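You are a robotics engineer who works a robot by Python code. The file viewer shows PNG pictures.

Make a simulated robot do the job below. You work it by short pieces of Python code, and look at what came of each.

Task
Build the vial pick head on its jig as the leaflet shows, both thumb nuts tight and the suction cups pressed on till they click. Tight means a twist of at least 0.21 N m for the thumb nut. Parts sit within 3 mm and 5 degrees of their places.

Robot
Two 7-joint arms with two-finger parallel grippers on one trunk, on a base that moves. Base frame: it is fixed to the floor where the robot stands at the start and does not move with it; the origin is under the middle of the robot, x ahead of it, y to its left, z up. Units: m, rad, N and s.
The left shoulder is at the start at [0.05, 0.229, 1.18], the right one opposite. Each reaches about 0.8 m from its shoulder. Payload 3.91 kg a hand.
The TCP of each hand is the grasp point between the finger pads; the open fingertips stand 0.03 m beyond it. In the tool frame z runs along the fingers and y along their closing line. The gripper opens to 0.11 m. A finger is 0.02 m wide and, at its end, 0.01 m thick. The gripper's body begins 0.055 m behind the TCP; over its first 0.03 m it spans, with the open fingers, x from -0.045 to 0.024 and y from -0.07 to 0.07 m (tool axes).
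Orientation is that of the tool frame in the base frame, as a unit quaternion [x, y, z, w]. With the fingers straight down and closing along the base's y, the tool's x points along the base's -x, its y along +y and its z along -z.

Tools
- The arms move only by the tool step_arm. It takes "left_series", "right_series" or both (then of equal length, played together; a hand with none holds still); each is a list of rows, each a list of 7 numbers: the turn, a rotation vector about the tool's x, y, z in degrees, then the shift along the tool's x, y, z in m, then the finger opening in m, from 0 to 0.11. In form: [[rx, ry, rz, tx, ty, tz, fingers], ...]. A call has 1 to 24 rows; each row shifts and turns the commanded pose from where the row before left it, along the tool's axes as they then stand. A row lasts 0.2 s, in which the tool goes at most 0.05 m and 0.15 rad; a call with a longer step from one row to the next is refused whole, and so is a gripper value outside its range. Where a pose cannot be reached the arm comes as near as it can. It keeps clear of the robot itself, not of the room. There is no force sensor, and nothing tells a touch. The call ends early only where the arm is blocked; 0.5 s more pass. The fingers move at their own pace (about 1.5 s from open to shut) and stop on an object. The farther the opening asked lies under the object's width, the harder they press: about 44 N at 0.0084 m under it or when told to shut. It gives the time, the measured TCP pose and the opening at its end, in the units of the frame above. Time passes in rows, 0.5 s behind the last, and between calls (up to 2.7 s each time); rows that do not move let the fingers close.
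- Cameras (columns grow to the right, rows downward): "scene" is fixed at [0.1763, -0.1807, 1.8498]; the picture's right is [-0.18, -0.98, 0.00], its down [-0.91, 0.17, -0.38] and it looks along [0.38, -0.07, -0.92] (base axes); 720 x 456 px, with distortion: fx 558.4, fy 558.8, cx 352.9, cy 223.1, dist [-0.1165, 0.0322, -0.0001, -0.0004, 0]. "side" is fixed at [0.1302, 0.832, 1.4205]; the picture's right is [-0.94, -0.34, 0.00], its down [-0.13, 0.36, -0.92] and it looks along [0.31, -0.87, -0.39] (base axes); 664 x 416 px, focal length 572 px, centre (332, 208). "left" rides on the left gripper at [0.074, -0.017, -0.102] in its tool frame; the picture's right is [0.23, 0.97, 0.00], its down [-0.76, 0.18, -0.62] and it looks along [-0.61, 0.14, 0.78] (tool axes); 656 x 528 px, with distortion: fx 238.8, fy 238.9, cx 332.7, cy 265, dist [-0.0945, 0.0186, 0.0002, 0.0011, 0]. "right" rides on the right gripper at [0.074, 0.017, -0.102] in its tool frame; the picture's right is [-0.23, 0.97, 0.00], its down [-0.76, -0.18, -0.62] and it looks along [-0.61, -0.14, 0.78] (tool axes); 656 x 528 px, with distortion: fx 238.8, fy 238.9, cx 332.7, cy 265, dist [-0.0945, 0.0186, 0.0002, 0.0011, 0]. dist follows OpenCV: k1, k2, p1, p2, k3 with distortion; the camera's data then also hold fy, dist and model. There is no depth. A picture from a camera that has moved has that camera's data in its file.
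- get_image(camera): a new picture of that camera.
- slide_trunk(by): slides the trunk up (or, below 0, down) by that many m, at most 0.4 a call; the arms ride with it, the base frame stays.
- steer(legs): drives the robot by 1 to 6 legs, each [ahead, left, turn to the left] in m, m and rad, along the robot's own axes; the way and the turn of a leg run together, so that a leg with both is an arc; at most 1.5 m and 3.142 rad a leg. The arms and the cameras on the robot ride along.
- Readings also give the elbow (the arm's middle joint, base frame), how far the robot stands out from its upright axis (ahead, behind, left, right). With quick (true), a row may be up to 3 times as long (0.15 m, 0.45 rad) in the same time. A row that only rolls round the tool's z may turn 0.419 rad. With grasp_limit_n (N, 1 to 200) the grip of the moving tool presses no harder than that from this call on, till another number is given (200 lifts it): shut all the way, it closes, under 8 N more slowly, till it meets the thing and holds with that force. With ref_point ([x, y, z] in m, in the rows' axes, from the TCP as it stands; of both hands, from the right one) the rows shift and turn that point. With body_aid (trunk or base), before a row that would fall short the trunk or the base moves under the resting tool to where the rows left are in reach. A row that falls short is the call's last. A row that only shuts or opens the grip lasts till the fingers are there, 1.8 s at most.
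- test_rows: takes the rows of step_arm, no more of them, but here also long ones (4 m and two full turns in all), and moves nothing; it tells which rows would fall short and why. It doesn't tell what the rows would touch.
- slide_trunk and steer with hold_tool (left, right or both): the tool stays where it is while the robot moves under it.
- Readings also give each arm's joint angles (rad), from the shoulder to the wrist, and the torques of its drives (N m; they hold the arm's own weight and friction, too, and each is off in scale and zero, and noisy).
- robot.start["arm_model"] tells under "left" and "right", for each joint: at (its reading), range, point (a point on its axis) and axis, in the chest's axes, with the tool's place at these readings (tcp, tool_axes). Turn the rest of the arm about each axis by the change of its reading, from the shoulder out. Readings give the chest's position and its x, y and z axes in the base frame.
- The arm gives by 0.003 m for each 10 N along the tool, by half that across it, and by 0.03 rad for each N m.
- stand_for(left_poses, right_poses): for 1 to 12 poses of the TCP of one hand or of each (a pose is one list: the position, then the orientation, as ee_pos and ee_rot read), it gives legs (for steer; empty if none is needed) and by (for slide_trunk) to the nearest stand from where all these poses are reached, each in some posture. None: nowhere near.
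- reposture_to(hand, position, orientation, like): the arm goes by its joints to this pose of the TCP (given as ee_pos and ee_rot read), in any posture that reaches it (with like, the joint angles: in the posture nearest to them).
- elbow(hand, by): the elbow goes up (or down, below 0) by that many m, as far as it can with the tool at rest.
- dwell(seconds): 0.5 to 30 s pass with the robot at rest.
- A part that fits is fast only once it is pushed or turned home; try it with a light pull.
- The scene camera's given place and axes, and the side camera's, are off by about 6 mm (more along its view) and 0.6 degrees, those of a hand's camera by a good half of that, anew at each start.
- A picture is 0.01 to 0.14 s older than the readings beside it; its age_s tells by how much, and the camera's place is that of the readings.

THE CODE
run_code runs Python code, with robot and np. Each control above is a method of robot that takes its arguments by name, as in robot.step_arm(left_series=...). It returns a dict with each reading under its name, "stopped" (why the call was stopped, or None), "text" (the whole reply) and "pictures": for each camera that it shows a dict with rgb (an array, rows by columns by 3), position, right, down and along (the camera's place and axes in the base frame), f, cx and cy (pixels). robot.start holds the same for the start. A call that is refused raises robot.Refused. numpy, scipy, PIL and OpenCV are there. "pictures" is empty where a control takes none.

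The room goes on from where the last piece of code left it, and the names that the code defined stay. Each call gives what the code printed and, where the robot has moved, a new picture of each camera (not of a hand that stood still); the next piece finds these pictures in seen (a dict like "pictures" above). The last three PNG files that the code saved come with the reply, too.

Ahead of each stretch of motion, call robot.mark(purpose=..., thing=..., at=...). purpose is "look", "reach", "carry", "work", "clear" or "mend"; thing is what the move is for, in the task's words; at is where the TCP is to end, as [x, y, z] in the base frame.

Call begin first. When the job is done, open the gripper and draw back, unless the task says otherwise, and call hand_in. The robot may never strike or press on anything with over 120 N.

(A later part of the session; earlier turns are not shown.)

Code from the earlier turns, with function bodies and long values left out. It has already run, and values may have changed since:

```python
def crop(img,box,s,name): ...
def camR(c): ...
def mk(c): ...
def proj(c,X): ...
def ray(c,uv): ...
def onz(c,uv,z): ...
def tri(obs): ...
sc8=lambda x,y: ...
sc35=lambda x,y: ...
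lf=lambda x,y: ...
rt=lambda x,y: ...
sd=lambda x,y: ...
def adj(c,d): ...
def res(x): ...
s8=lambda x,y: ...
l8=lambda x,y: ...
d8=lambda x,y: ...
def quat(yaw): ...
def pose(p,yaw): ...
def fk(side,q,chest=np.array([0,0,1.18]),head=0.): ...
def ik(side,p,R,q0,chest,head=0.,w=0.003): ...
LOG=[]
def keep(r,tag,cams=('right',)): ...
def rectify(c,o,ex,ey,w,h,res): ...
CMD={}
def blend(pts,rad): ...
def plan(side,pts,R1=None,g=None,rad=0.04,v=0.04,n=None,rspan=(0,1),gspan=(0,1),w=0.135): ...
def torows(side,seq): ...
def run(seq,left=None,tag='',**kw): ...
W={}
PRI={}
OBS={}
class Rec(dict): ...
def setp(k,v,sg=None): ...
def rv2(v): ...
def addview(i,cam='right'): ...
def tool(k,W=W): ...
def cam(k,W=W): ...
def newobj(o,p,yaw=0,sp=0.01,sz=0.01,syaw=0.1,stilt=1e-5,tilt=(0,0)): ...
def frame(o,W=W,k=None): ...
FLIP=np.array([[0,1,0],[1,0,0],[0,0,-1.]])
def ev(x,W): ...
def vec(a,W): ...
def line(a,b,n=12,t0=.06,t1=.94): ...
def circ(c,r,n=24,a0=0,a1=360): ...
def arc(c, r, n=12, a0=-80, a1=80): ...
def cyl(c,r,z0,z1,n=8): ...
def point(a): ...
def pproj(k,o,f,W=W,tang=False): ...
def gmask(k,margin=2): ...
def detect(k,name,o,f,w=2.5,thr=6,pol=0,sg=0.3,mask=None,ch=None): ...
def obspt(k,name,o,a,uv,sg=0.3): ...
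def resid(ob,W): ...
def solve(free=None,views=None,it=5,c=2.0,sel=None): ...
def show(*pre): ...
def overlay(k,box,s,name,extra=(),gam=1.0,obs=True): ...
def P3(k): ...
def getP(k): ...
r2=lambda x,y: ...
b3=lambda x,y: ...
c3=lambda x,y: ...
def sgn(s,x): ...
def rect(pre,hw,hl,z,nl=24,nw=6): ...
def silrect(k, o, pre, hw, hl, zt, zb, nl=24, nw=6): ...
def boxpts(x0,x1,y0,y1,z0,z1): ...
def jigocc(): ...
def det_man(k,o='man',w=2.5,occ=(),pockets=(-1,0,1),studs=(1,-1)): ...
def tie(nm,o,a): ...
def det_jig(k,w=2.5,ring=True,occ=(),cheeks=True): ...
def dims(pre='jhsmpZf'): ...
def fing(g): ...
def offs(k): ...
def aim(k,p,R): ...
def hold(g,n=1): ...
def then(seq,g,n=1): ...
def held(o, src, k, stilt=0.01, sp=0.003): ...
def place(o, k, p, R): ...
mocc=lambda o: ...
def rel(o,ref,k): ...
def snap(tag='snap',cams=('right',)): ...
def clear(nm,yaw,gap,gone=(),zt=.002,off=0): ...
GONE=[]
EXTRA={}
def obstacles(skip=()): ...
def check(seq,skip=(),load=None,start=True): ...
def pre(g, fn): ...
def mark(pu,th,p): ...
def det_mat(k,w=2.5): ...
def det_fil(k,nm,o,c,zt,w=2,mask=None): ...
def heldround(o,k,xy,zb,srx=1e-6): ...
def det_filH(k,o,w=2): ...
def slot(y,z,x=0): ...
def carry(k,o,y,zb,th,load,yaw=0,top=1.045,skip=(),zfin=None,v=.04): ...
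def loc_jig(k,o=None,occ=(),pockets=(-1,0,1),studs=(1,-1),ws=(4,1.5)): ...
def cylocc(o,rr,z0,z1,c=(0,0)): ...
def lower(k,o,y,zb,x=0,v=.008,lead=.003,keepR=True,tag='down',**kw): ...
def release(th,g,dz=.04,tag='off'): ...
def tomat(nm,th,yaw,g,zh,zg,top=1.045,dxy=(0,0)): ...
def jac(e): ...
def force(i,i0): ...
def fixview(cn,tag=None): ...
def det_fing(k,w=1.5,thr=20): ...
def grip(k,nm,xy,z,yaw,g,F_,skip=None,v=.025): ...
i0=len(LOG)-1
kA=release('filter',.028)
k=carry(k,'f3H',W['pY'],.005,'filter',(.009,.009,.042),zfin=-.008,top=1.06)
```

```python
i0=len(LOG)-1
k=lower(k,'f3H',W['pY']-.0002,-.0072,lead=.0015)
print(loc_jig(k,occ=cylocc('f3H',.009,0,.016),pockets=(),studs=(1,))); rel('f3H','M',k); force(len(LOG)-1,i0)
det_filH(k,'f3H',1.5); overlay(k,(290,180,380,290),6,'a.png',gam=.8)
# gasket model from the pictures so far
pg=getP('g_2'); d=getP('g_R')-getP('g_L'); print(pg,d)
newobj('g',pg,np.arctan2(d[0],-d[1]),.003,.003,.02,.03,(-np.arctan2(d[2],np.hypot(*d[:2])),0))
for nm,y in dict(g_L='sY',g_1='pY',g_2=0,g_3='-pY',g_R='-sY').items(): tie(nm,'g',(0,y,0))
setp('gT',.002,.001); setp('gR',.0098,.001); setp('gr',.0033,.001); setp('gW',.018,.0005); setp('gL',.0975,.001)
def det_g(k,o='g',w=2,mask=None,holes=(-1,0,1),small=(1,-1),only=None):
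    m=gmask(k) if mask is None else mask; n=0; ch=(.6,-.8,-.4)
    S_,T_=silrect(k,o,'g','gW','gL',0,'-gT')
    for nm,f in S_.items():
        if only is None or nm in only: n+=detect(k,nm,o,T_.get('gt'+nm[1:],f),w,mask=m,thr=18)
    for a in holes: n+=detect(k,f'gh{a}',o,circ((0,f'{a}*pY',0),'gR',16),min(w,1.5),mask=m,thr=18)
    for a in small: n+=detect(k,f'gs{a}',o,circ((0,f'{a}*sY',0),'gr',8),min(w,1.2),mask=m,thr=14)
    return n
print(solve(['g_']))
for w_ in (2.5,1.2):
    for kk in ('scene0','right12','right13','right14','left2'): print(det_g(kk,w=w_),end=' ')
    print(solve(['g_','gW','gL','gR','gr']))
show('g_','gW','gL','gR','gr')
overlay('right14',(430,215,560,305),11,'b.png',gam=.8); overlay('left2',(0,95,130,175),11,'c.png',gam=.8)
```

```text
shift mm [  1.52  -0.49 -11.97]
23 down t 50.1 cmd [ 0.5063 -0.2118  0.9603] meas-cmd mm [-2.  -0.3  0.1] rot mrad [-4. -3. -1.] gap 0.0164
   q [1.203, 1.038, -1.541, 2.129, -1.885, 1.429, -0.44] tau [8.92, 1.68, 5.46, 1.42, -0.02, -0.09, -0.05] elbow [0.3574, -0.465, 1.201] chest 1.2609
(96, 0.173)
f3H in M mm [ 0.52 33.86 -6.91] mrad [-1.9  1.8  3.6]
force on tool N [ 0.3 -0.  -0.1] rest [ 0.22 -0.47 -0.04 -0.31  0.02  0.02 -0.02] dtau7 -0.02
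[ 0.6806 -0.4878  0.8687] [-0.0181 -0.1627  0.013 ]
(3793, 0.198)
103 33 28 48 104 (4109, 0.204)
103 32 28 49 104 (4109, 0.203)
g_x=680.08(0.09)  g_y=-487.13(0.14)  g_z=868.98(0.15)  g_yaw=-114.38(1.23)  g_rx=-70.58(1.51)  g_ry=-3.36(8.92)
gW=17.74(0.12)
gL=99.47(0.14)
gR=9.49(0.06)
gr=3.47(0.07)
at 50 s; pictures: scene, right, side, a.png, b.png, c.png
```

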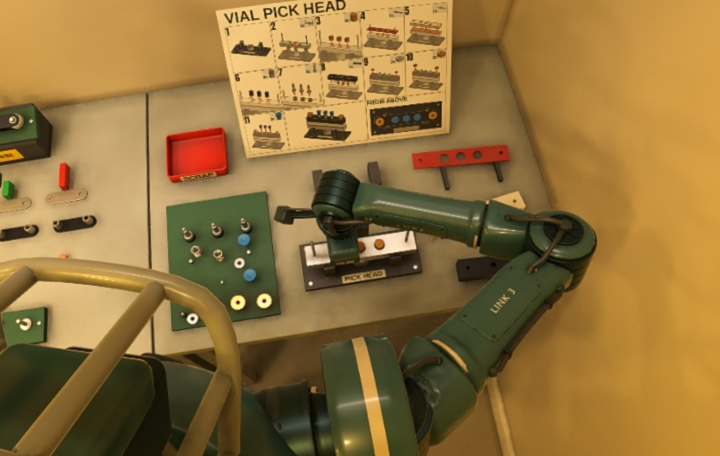

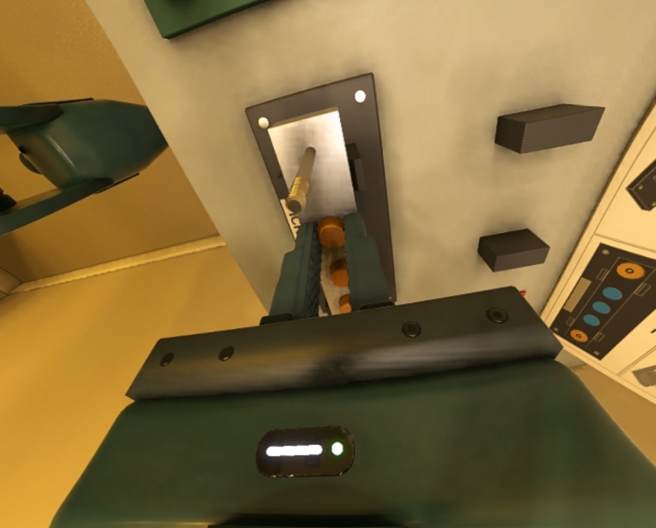

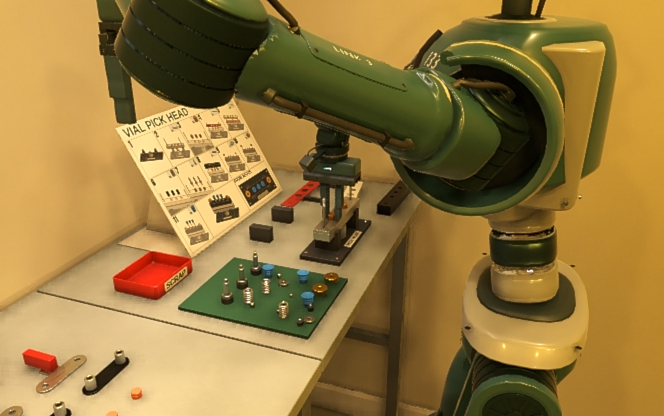

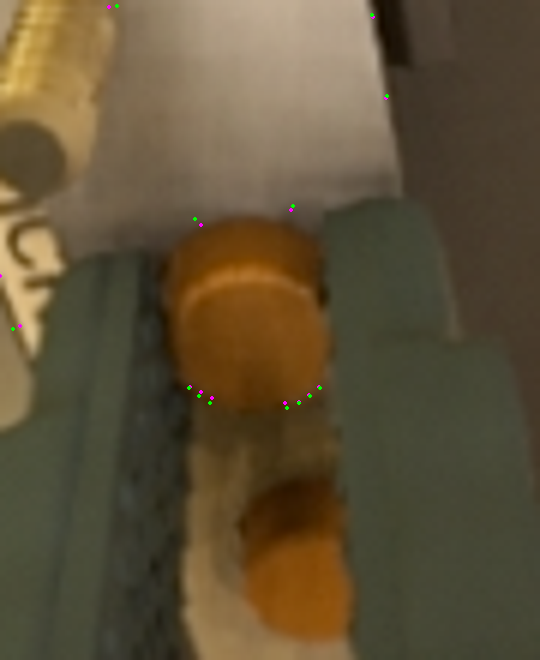

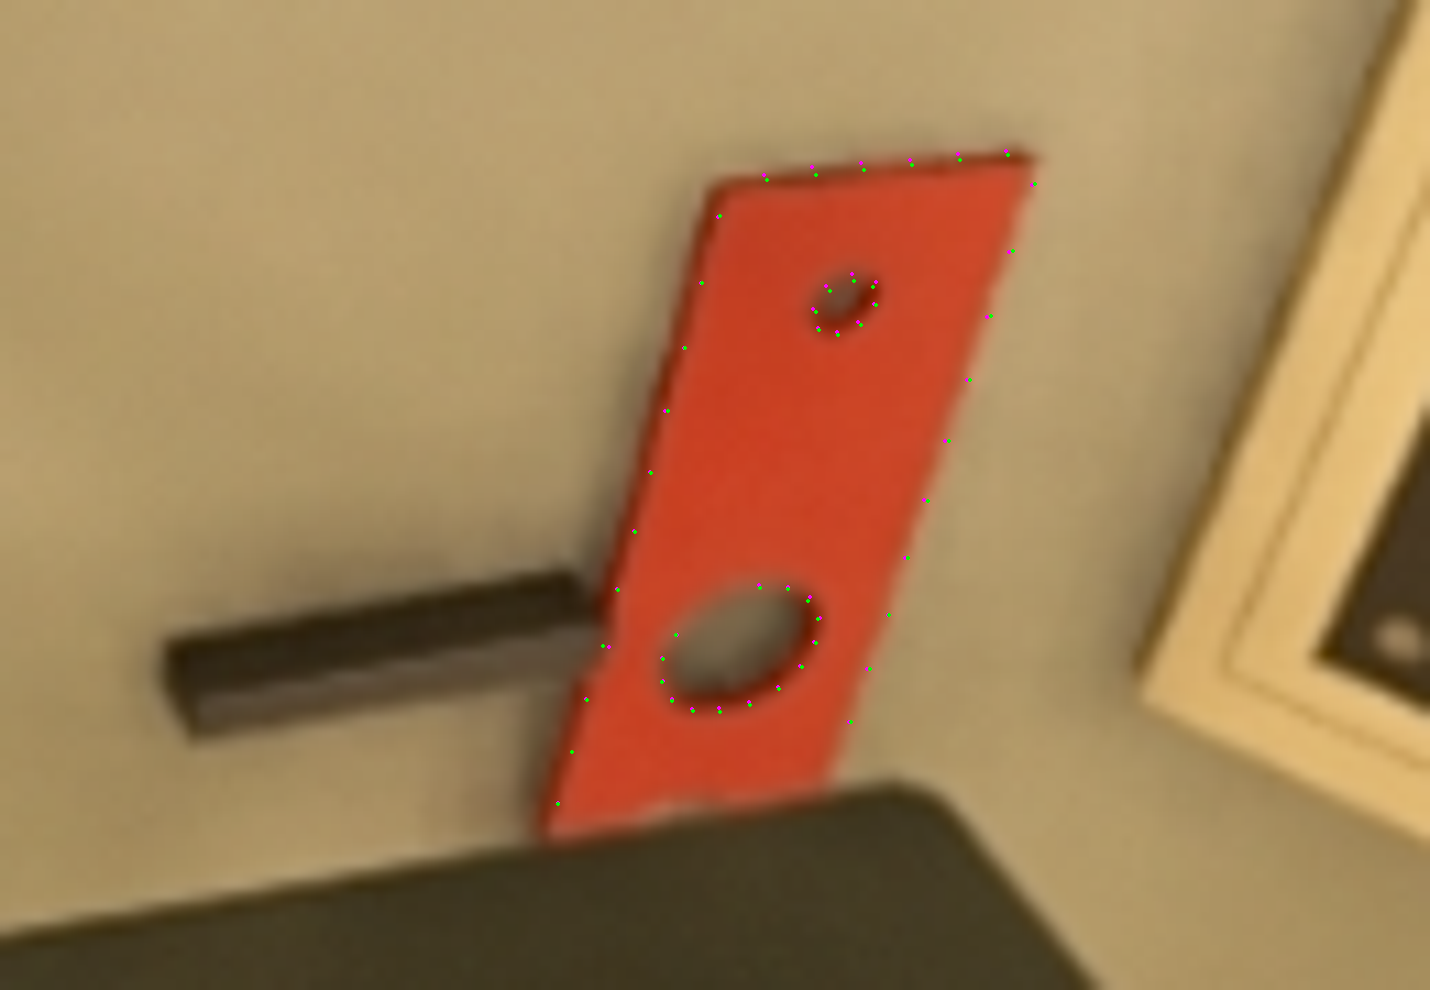

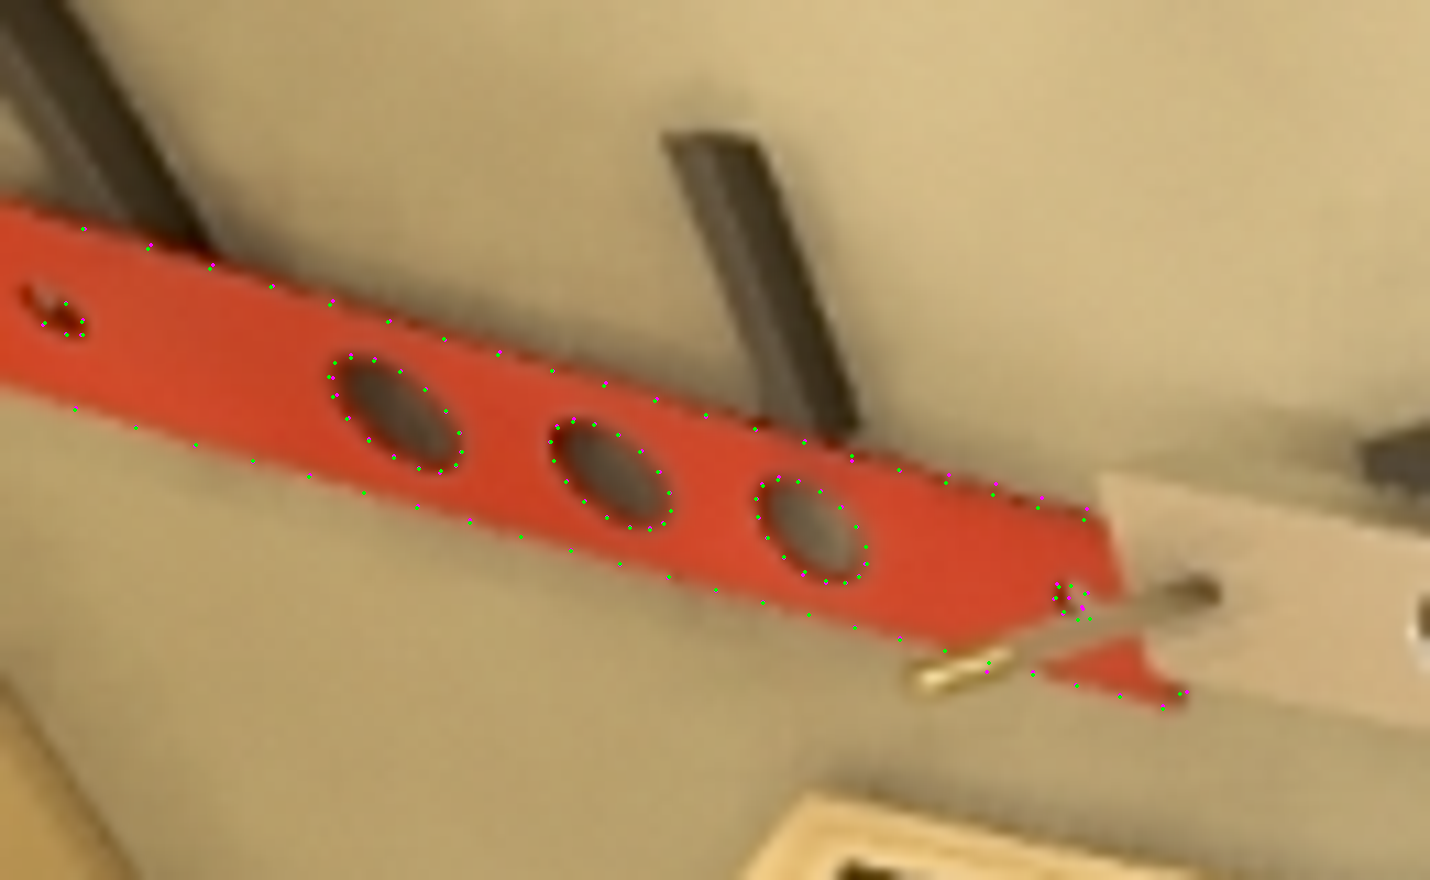

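```python
kA=release('filter',.028,dz=.055)
EXTRA['FL']=(.034,.009,.937)
setp('FL_x',0,.001); setp('FL_y',0.034,.001)
focc=lambda:sum([cylocc('M',.009,0,.009,(0,y)) for y in (-.034,0,.034)],[])
print(loc_jig(kA,pockets=(),occ=focc(),studs=(1,)))
for w_ in (2.5,1.2):
    for f_ in ('FR','FM','FL'): det_fil(kA,f_,'M',(f_+'_x',f_+'_y'),'FRz',w_)
    solve(['FR_','FM_','FL_','FRz'])
show('FR_','FM_','FL_','FRz'); overlay(kA,(270,130,400,310),6,'a.png',gam=.8)
pg,Rg=frame('g'); Rt=Rg@FLIP; tgt=pg+Rg@[0,0,.0255+.025]; p0=CMD['right'][0]
seq=plan('right',[np.r_[p0[:2]+[.01,-.005],1.04],np.r_[tgt[:2],1.01],tgt],Rt,.050,rad=[.03,.08],rspan=(.1,.9),gspan=(.1,.6))
t=robot.test_rows(right_series=torows('right',seq+plan('right',[tgt-[0,0,.027]],Rt,n=2)[-1:]))['text']; print(t)
if check(seq)>.008 and 'every row' in t:
    mark('reach','red gasket',tgt-[0,0,.025]); run(seq,tag='over gasket'); k=addview(len(LOG)-1)
    for w_ in (4,1.5): det_g(k,w=w_); print(solve([k+'_','g_','gW','gL','gR','gr']))
    show('g_',k+'_'); rel('g','tool',k); overlay(k,(230,40,430,330),5,'b.png',gam=.8)
```

```text
24 off filter t 51.5 cmd [ 0.5063 -0.2118  1.0153] meas-cmd mm [-2.  -1.1 -0.6] rot mrad [-4. -6. -1.] gap 0.0283
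   q [1.295, 1.065, -1.461, 2.187, -1.759, 1.541, -0.433] tau [9.12, 1.92, 5.71, 0.56, 0.07, 0.03, -0.07] elbow [0.357, -0.4764, 1.2194] chest 1.2609
(125, 0.182)
FR_x=-0.14(0.08)  FR_y=-35.16(0.21)
FM_x=0.29(0.08)  FM_y=-0.22(0.19)
FL_x=0.27(0.09)  FL_y=34.05(0.18)
FRz=6.28(0.38)
every row is in reach
rows 13 nearest: [('stud1', 35.6, 0), ('stud-1', 36.7, 4)]
25 over gasket t 54.6 cmd [ 0.6803 -0.4836  0.9194] meas-cmd mm [-0.4 -0.7 -0.9] rot mrad [-0. -1. -3.] gap 0.0502
   q [1.225, 0.892, -1.471, 0.855, -1.696, 1.302, -1.47] tau [12.85, 2.78, 4.55, -0.11, -0.06, -0.1, -0.07] elbow [0.3909, -0.4394, 1.1886] chest 1.2577
(4362, 0.208)
(4366, 0.207)
g_x=680.09(0.09)  g_y=-487.07(0.13)  g_z=869.01(0.14)  g_yaw=-115.51(0.91)  g_rx=-72.89(1.17)  g_ry=9.44(4.01)
right25_0=0.62(0.12)  right25_1=-0.11(0.15)  right25_2=0.97(0.19)  right25_3=1.17(1.31)  right25_4=-0.70(1.48)  right25_5=-2.22(1.00)
g in tool mm [ 0.99  1.07 49.36] mrad [-2220.  -2213.3   -19.3]
at 55 s; pictures: scene, right, side, a.png, b.png
```

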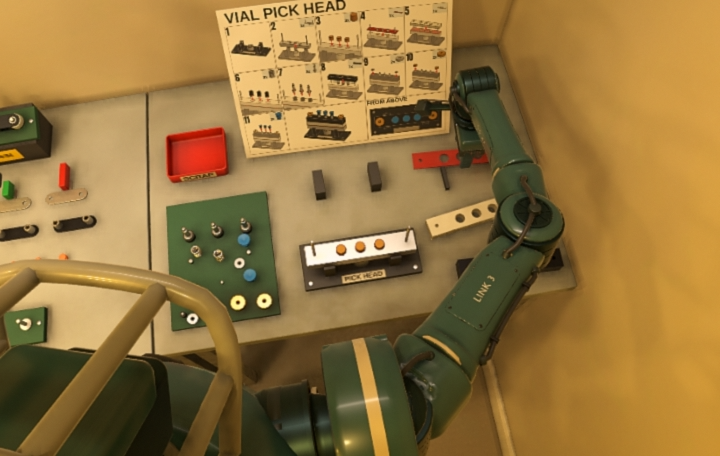

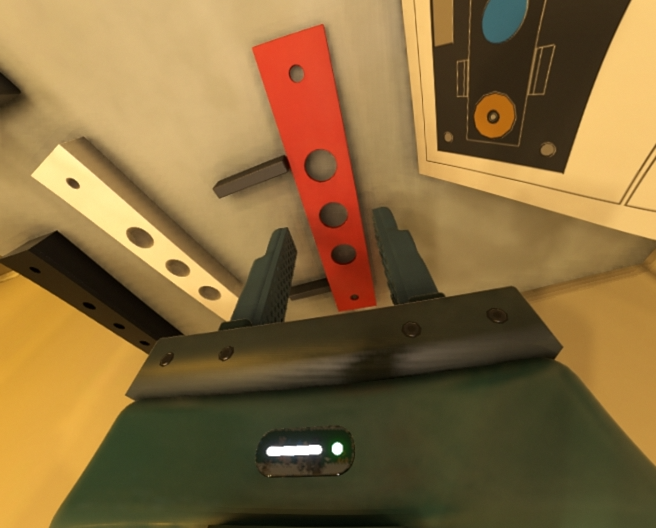

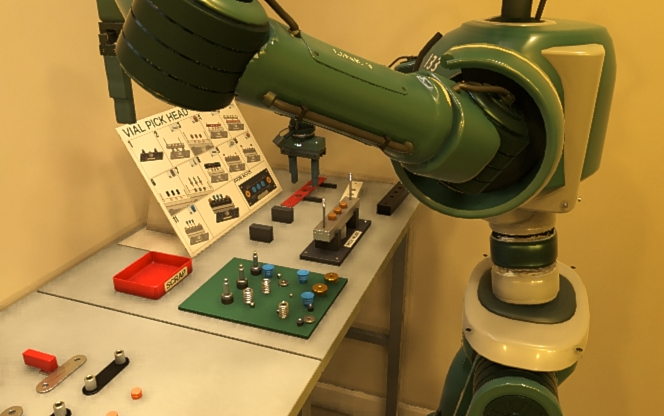

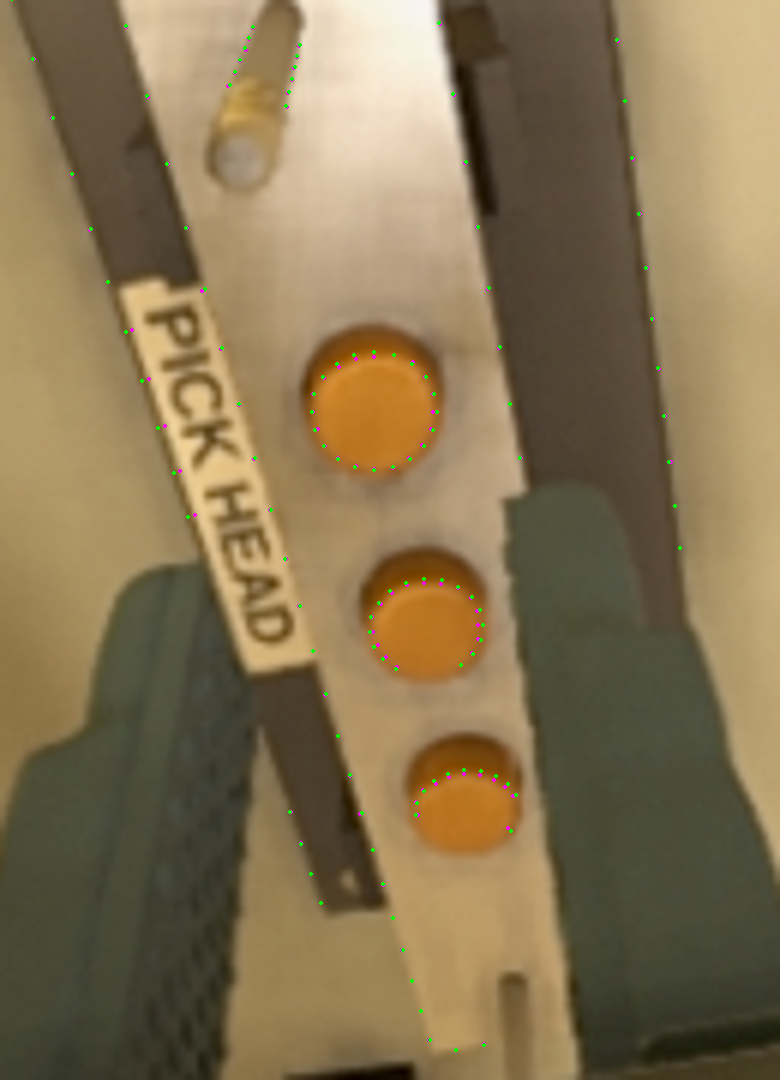

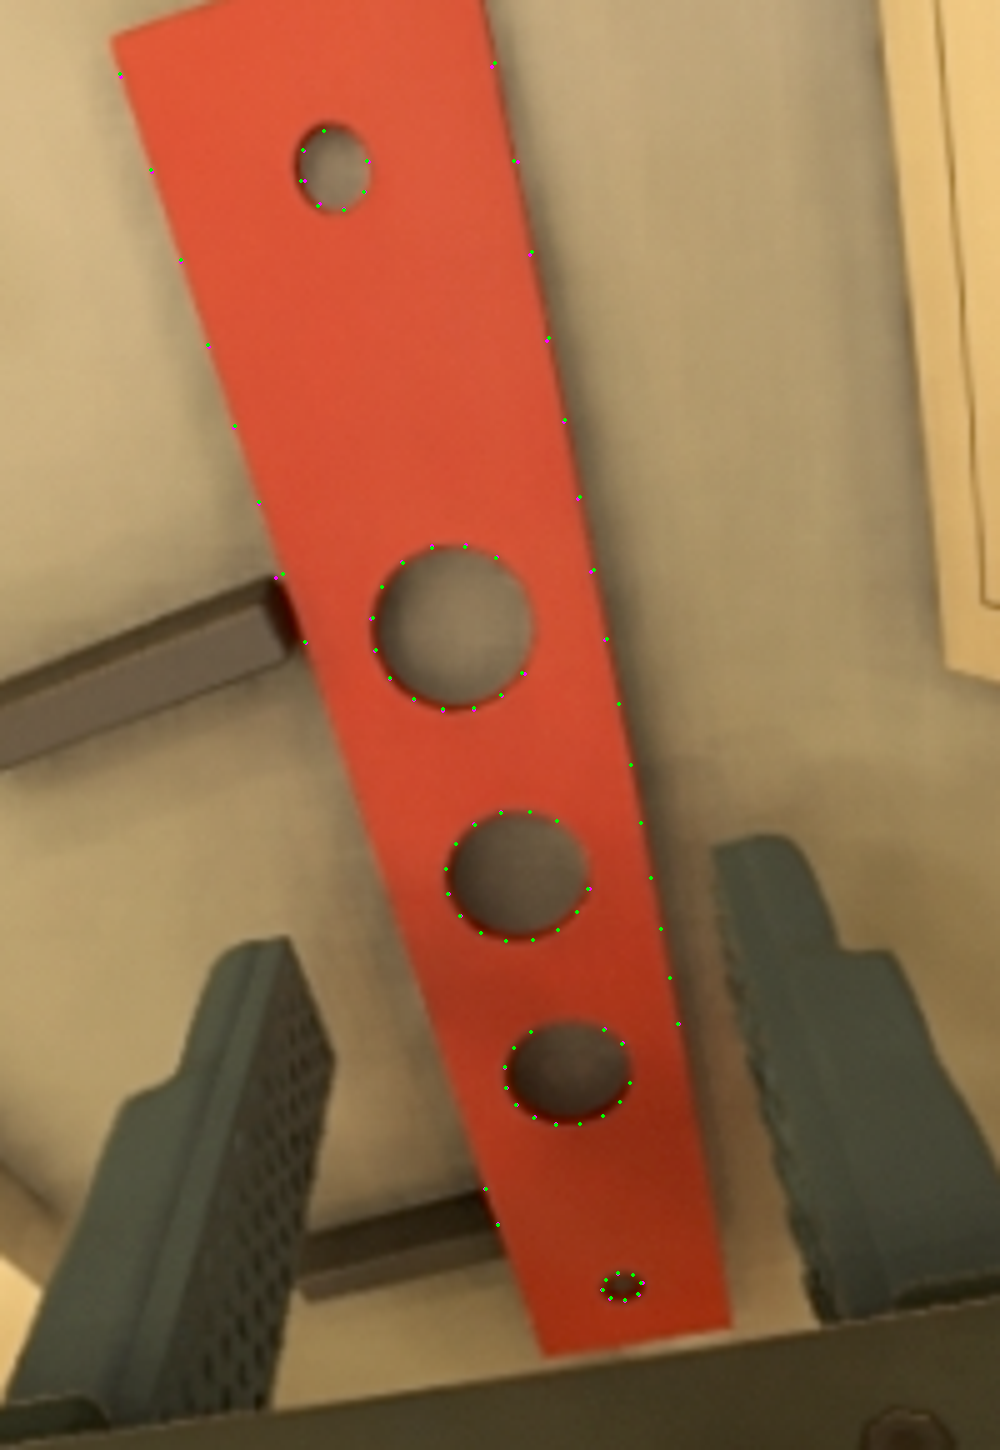

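```python
pg,Rg=frame('g'); Rg0=rv2([0,0,W['g_yaw']])@rv2([W['g_rx'],0,0])
tp,tR=aim(k,pg+Rg0@[.0004,0,.0258],Rg0@FLIP)
run(then(plan('right',[tp],tR,.046,n=3),.027),tag='grip gasket',grasp_limit_n=28); k=addview(len(LOG)-1)
held('gH','g',k)
for w_ in (4,1.5): det_g(k,'gH',w_,small=(1,)); print(solve(['gH_','gr','gR']))
show('gH_','gr','gR','gW'); overlay(k,(220,10,420,330),4.5,'a.png',gam=.8)
```

```text
26 grip gasket t 56.1 cmd [ 0.6819 -0.4843  0.8958] meas-cmd mm [-2.  -1.2 -0.8] rot mrad [ 6. -6. -6.] gap 0.0355
   q [1.185, 0.852, -1.471, 0.784, -1.688, 1.257, -1.499] tau [13.29, 3.59, 4.16, -0.09, -0.08, 0.0, -0.01] elbow [0.3963, -0.4316, 1.1792] chest 1.2577
(4431, 0.207)
(4431, 0.207)
gH_x=-0.18(0.05)  gH_y=-0.81(0.04)  gH_z=-26.81(0.09)  gH_yaw=2.31(0.79)  gH_rx=-13.21(2.16)  gH_ry=20.97(7.44)
gr=3.51(0.04)
gR=9.85(0.02)
gW=17.87(0.04)
at 56 s; pictures: scene, right, side, a.png
```

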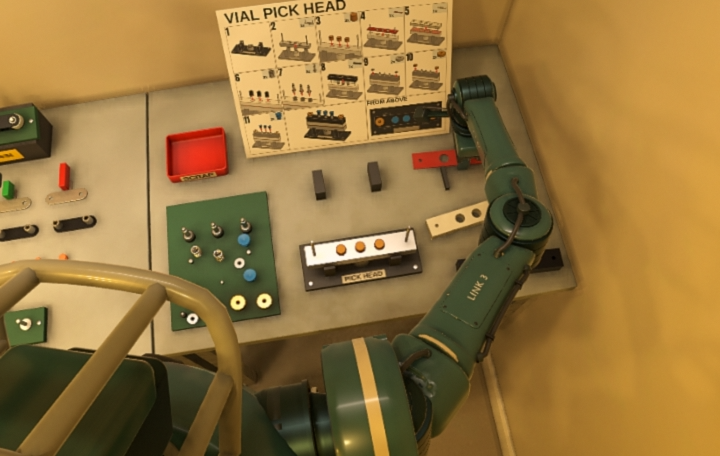

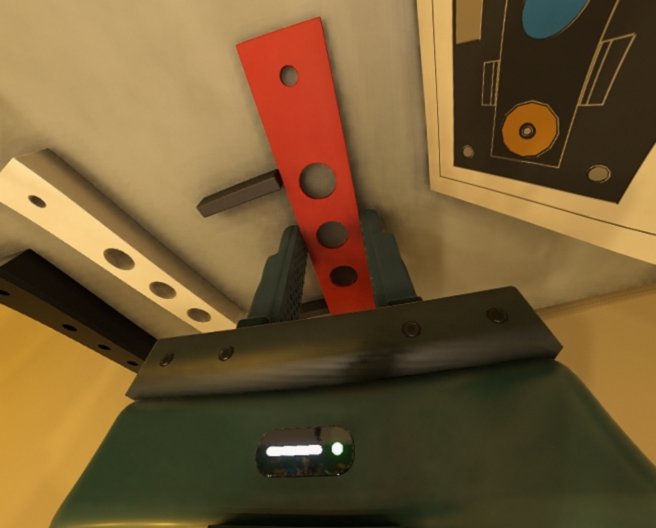

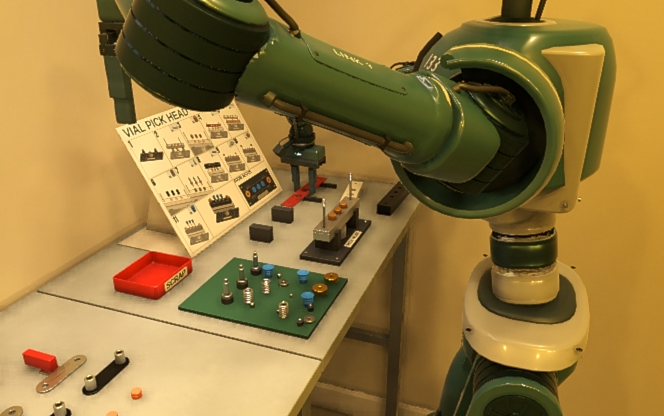

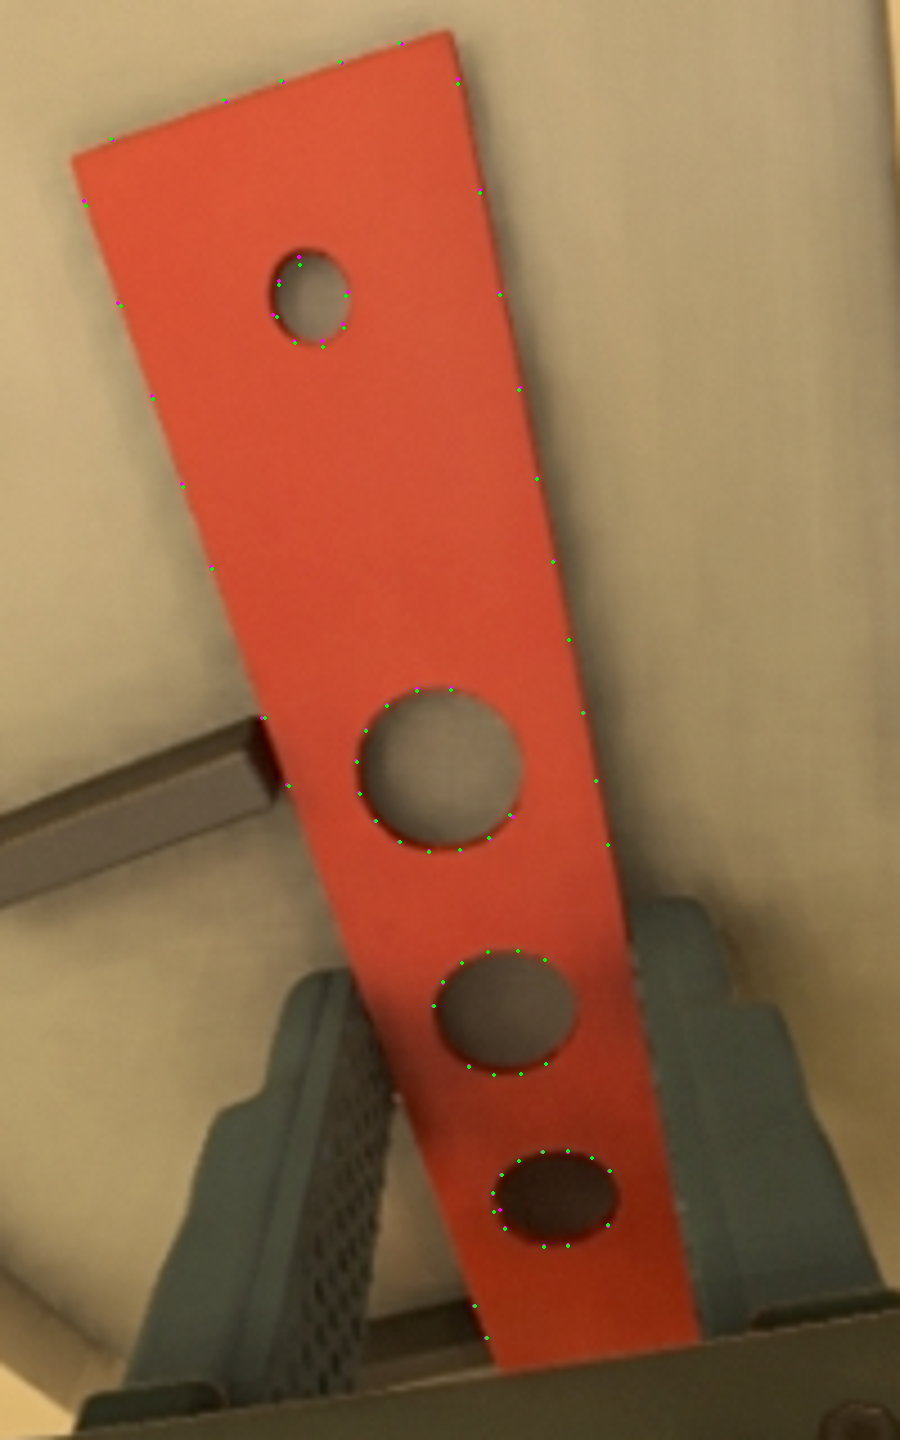

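```python
def det_g(k,o='g',w=2,mask=None,holes=(-1,0,1),small=(1,-1),only=None):
    m=gmask(k,1) if mask is None else mask; n=0; ch=(.45,-.9,-.25)
    T_=rect('g','gW','gL',0)
    for nm,f in T_.items():
        if only is None or nm in only: n+=detect(k,nm,o,f,w,mask=m,thr=10,ch=ch)
    for a in holes: n+=detect(k,f'gh{a}',o,circ((0,f'{a}*pY',0),'gR',20),min(w,2),mask=m,thr=8,ch=ch,pol=-1)
    for a in small: n+=detect(k,f'gs{a}',o,circ((0,f'{a}*sY',0),'gr',14),min(w,2),mask=m,thr=8,ch=ch,pol=-1)
    return n
for kk in list(OBS):
    if kk[0] in('scene0','right12','right13','right14','left2') and kk[1] in ('gy+','gy-','gs1','gs-1'): OBS.pop(kk)
PRI['gH_ry']=(0.,.02); PRI['gH_rx']=(PRI['gH_rx'][0],.01)
for w_ in (3,1.5):
    det_g(k,'gH',w_,small=(1,)); det_g('right25','g',w_); print(solve(['gH_','gr','gR','gW','gL','g_','right25_']))
show('gH_','gr','gR','gW','gL','g_','sY','pY','hL'); overlay(k,(225,10,385,300),5,'a.png',gam=.8)
print({kk[1]:resid(ob,W).round(1) for kk,ob in OBS.items() if kk[0]==k and kk[1][:2] in('gs','gh')})
```

```text
(4437, 0.208)
(4430, 0.206)
gH_x=0.22(0.04)  gH_y=-0.33(0.03)  gH_z=-26.70(0.10)  gH_yaw=1.12(0.69)  gH_rx=4.47(2.33)  gH_ry=21.59(9.37)
gr=3.45(0.02)
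gR=9.21(0.02)
gW=18.09(0.03)
gL=98.03(0.06)
g_x=680.08(0.10)  g_y=-487.22(0.16)  g_z=868.90(0.16)  g_yaw=-111.70(1.03)  g_rx=-64.63(1.41)  g_ry=20.42(3.68)
sY=81.96(0.14)
pY=34.18(0.06)
hL=97.62(0.16)
{'gh-1': array([-1.3, -1.7, -1.5, -1.5, -1.3, -0.4,  1.2, -0.1, -0.3, -0.5, -0.2, -0.2, -0.5]), 'gh0': array([ 0.3,  0.2,  0.5, -0.5, -0.5, -0.4, -0.9, -0.5, -0.3, -0.3, -0.1,  0. , -0.2, -0.2, -0.3, -0.4, -0.3, -0.5, -0. , -0. ]), 'gh1': array([0.3, 0.4, 0.2, 0.1, 0.2, 0.1, 0.1, 0.2, 0.2, 0. , 0.2, 0.2, 0.2, 0. , 0.1, 0. , 0.1, 0.3, 0.2, 0.5]), 'gs1': array([-0.2, -0.1, -0. ,  0.1,  0.2,  0.2,  0. , -0. , -0. ,  0.1,  0.2,  0.1, -0. ,  0.2])}
at 56 s; pictures: a.png
```

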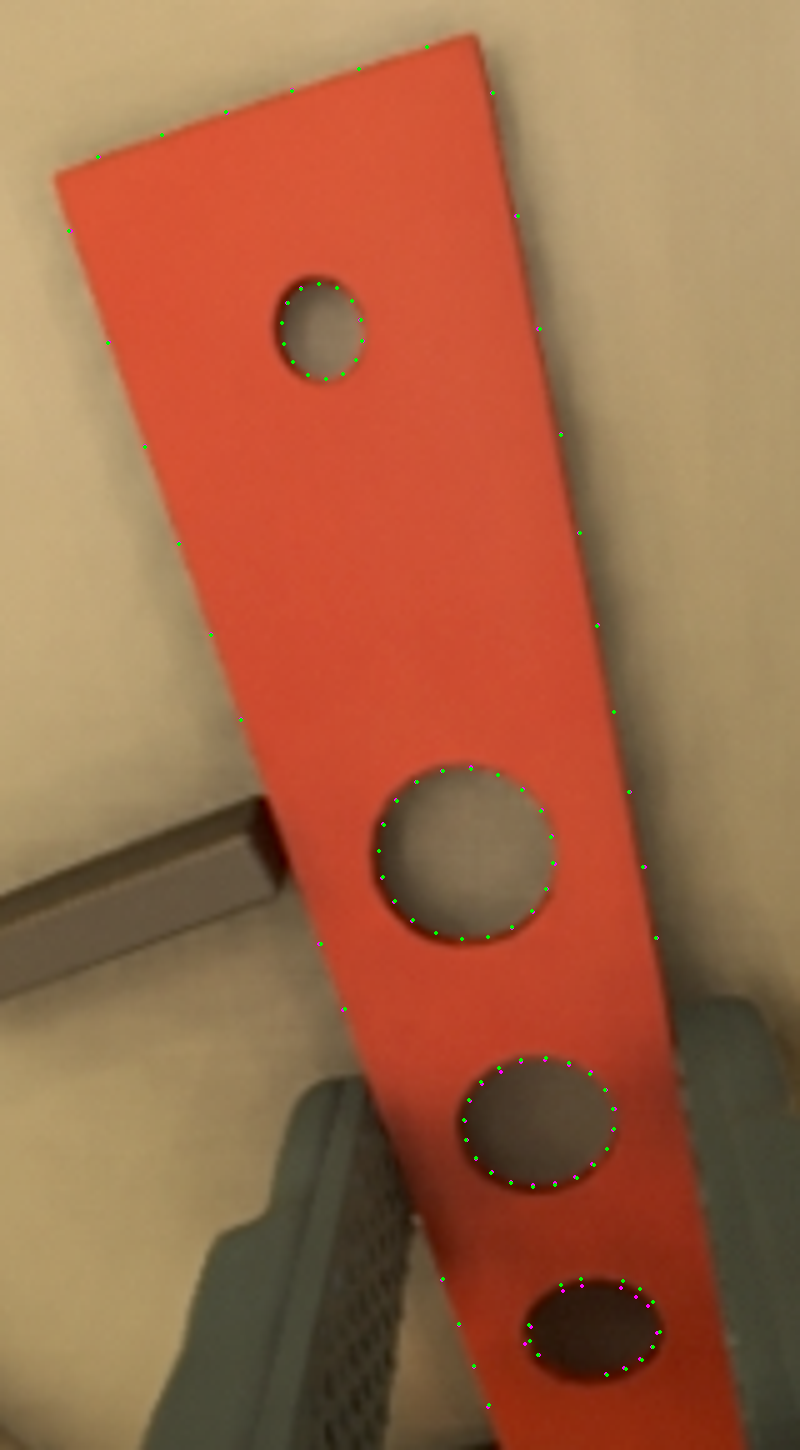

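```python
def det_g(k,o='g',w=2,mask=None,holes=(-1,0,1),small=(1,-1),only=None):
    m=gmask(k,1) if mask is None else mask; n=0; ch=(.45,-.9,-.25)
    for nm,f in rect('g','gW','gL',0).items():
        if only is None or nm in only: n+=detect(k,nm,o,f,w,mask=m,thr=10,ch=ch)
    for tag,ys,Y,Rr_ in (('gh',holes,'pY','gR'),('gs',small,'sY','gr')):
        for a in ys:
            c=(0,f'{a}*{Y}',0); OBS.pop((k,f'{tag}{a}'),None)
            n+=detect(k,f'{tag}{a}n',o,arc(c,Rr_,9,-75,75),min(w,2),mask=m,thr=14,pol=0)
            n+=detect(k,f'{tag}{a}f',o,arc(c,Rr_,9,115,245),min(w,2),mask=m,thr=14,ch=(1,0,0),pol=-1)
    return n
W['gR']=.0099; W['gr']=.0038; PRI['gr']=(.0038,.001)
for w_ in (2,1.2):
    det_g(k,'gH',w_,small=(1,)); det_g('right25','g',w_); print(solve(['gH_','gr','gR','gW','gL','g_','right25_'],sel=lambda kk:not(kk[1][:2] in('gh','gs') and kk[1][-1] not in 'nf')))
for kk in list(OBS):
    if kk[1][:2] in('gh','gs') and kk[1][-1] not in 'nf': OBS.pop(kk)
show('gH_','gr','gR','gW','gL','g_'); overlay(k,(225,10,385,300),5,'a.png',gam=.8)
PRI['gH_ry']=(0.,.003); solve(['gH_']); show('gH_')
p,R=slot(0,.0725); tp,tR=place('gH',k,p,R); tp=tp-np.array([-.0008,0,0]); tR=rv2([.001,.003,.003])@tR; p0=CMD['right'][0]
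seq=plan('right',[np.r_[p0[:2]+[-.004,-.002],1.03],np.r_[tp[:2],1.055],tp],tR,rad=[.08,.035],rspan=(.15,.8))
if check(seq,load=(.099,.018,.031))>.003:
    mark('carry','red gasket',tp-[0,0,.068]); run(seq,tag='gasket hover'); k=addview(len(LOG)-1)
    gocc=[('gH',boxpts(-.018,.018,-.098,.098,-.002,0))]
    for w_ in (4,1.5):
        det_jig(k,w_,ring=False,occ=mocc('M')+gocc); det_man(k,'M',w_,occ=gocc,pockets=(),studs=()); solve([k+'_'],[k])
    rel('gH','M',k)
    overlay(k,(220,0,420,320),4.5,'b.png',[('M',circ((0,'sY','sH'),'sTr',12))],gam=.8)
```

```text
(4350, 0.205)
(4347, 0.203)
gH_x=0.09(0.04)  gH_y=-0.12(0.03)  gH_z=-25.54(0.08)  gH_yaw=-0.15(0.65)  gH_rx=3.63(1.91)  gH_ry=-16.38(7.74)
gr=3.79(0.02)
gR=9.82(0.02)
gW=17.99(0.03)
gL=97.63(0.05)
g_x=679.87(0.13)  g_y=-486.74(0.24)  g_z=869.35(0.21)  g_yaw=-112.69(1.07)  g_rx=-69.10(1.47)  g_ry=12.89(3.79)
gH_x=0.12(0.04)  gH_y=-0.11(0.03)  gH_z=-25.56(0.06)  gH_yaw=0.10(0.62)  gH_rx=3.30(1.64)  gH_ry=-2.05(2.83)
rows 13 nearest: [('stud1', 1.7, 12), ('stud-1', 26.7, 10), ('FM', 59.1, 12)]
at 56 s; pictures: a.png
```

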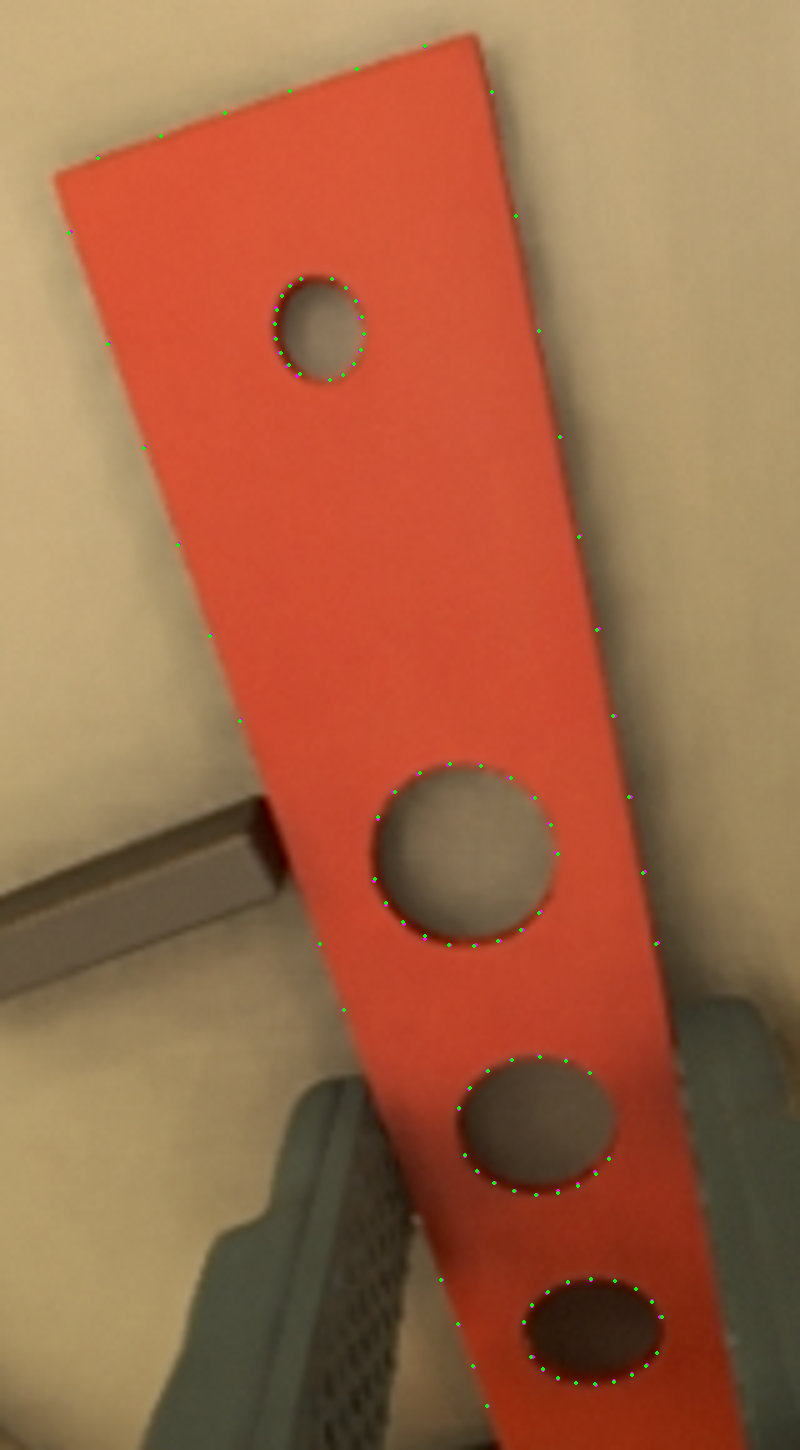

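```python
if check(seq,load=(.099,.018,.0277))>.003:
    mark('carry','red gasket',tp-[0,0,.068]); run(seq,tag='gasket hover'); k=addview(len(LOG)-1)
    gocc=[('gH',boxpts(-.018,.018,-.098,.098,-.002,0))]
    for w_ in (4,1.5):
        det_jig(k,w_,ring=False,occ=mocc('M')+gocc); det_man(k,'M',w_,occ=gocc,pockets=(),studs=()); solve([k+'_'],[k])
    det_g(k,'gH',1.5,small=(1,),holes=(1,)); print({kk[1]:resid(ob,W).mean().round(2) for kk,ob in OBS.items() if kk[0]==k})
    rel('gH','M',k)
    overlay(k,(220,0,420,320),4.5,'a.png',[('M',circ((0,'sY','sH'),'sTr',12))],gam=.8)
    overlay(k,(265,50,315,100),16,'b.png',[('M',circ((0,'sY','sH'),'sTr',12))],gam=.8)
```

```text
rows 13 nearest: [('stud1', 5.0, 12), ('stud-1', 30.0, 10), ('FM', 59.1, 12)]
27 gasket hover t 59.0 cmd [ 0.5041 -0.2462  1.0259] meas-cmd mm [-1.7 -0.6  0.9] rot mrad [-2.  1. -9.] gap 0.035
   q [1.339, 1.178, -1.456, 2.192, -1.7, 1.546, -0.532] tau [8.87, 1.58, 5.78, 0.52, -0.01, -0.13, -0.06] elbow [0.3258, -0.4882, 1.2274] chest 1.2573
{'jx+': np.float64(0.04), 'jy+': np.float64(-0.07), 'js11': np.float64(0.09), 'mx+': np.float64(-0.16), 'gx+': np.float64(-0.47), 'gx-': np.float64(0.24), 'gy+': np.float64(-0.1), 'gh1n': np.float64(-0.35), 'gh1f': np.float64(0.21), 'gs1n': np.float64(-0.1), 'gs1f': np.float64(0.7)}
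gH in M mm [-1.37 -1.4  73.94] mrad [-0.6  3.8 -3. ]
at 59 s; pictures: scene, right, side, a.png, b.png
```

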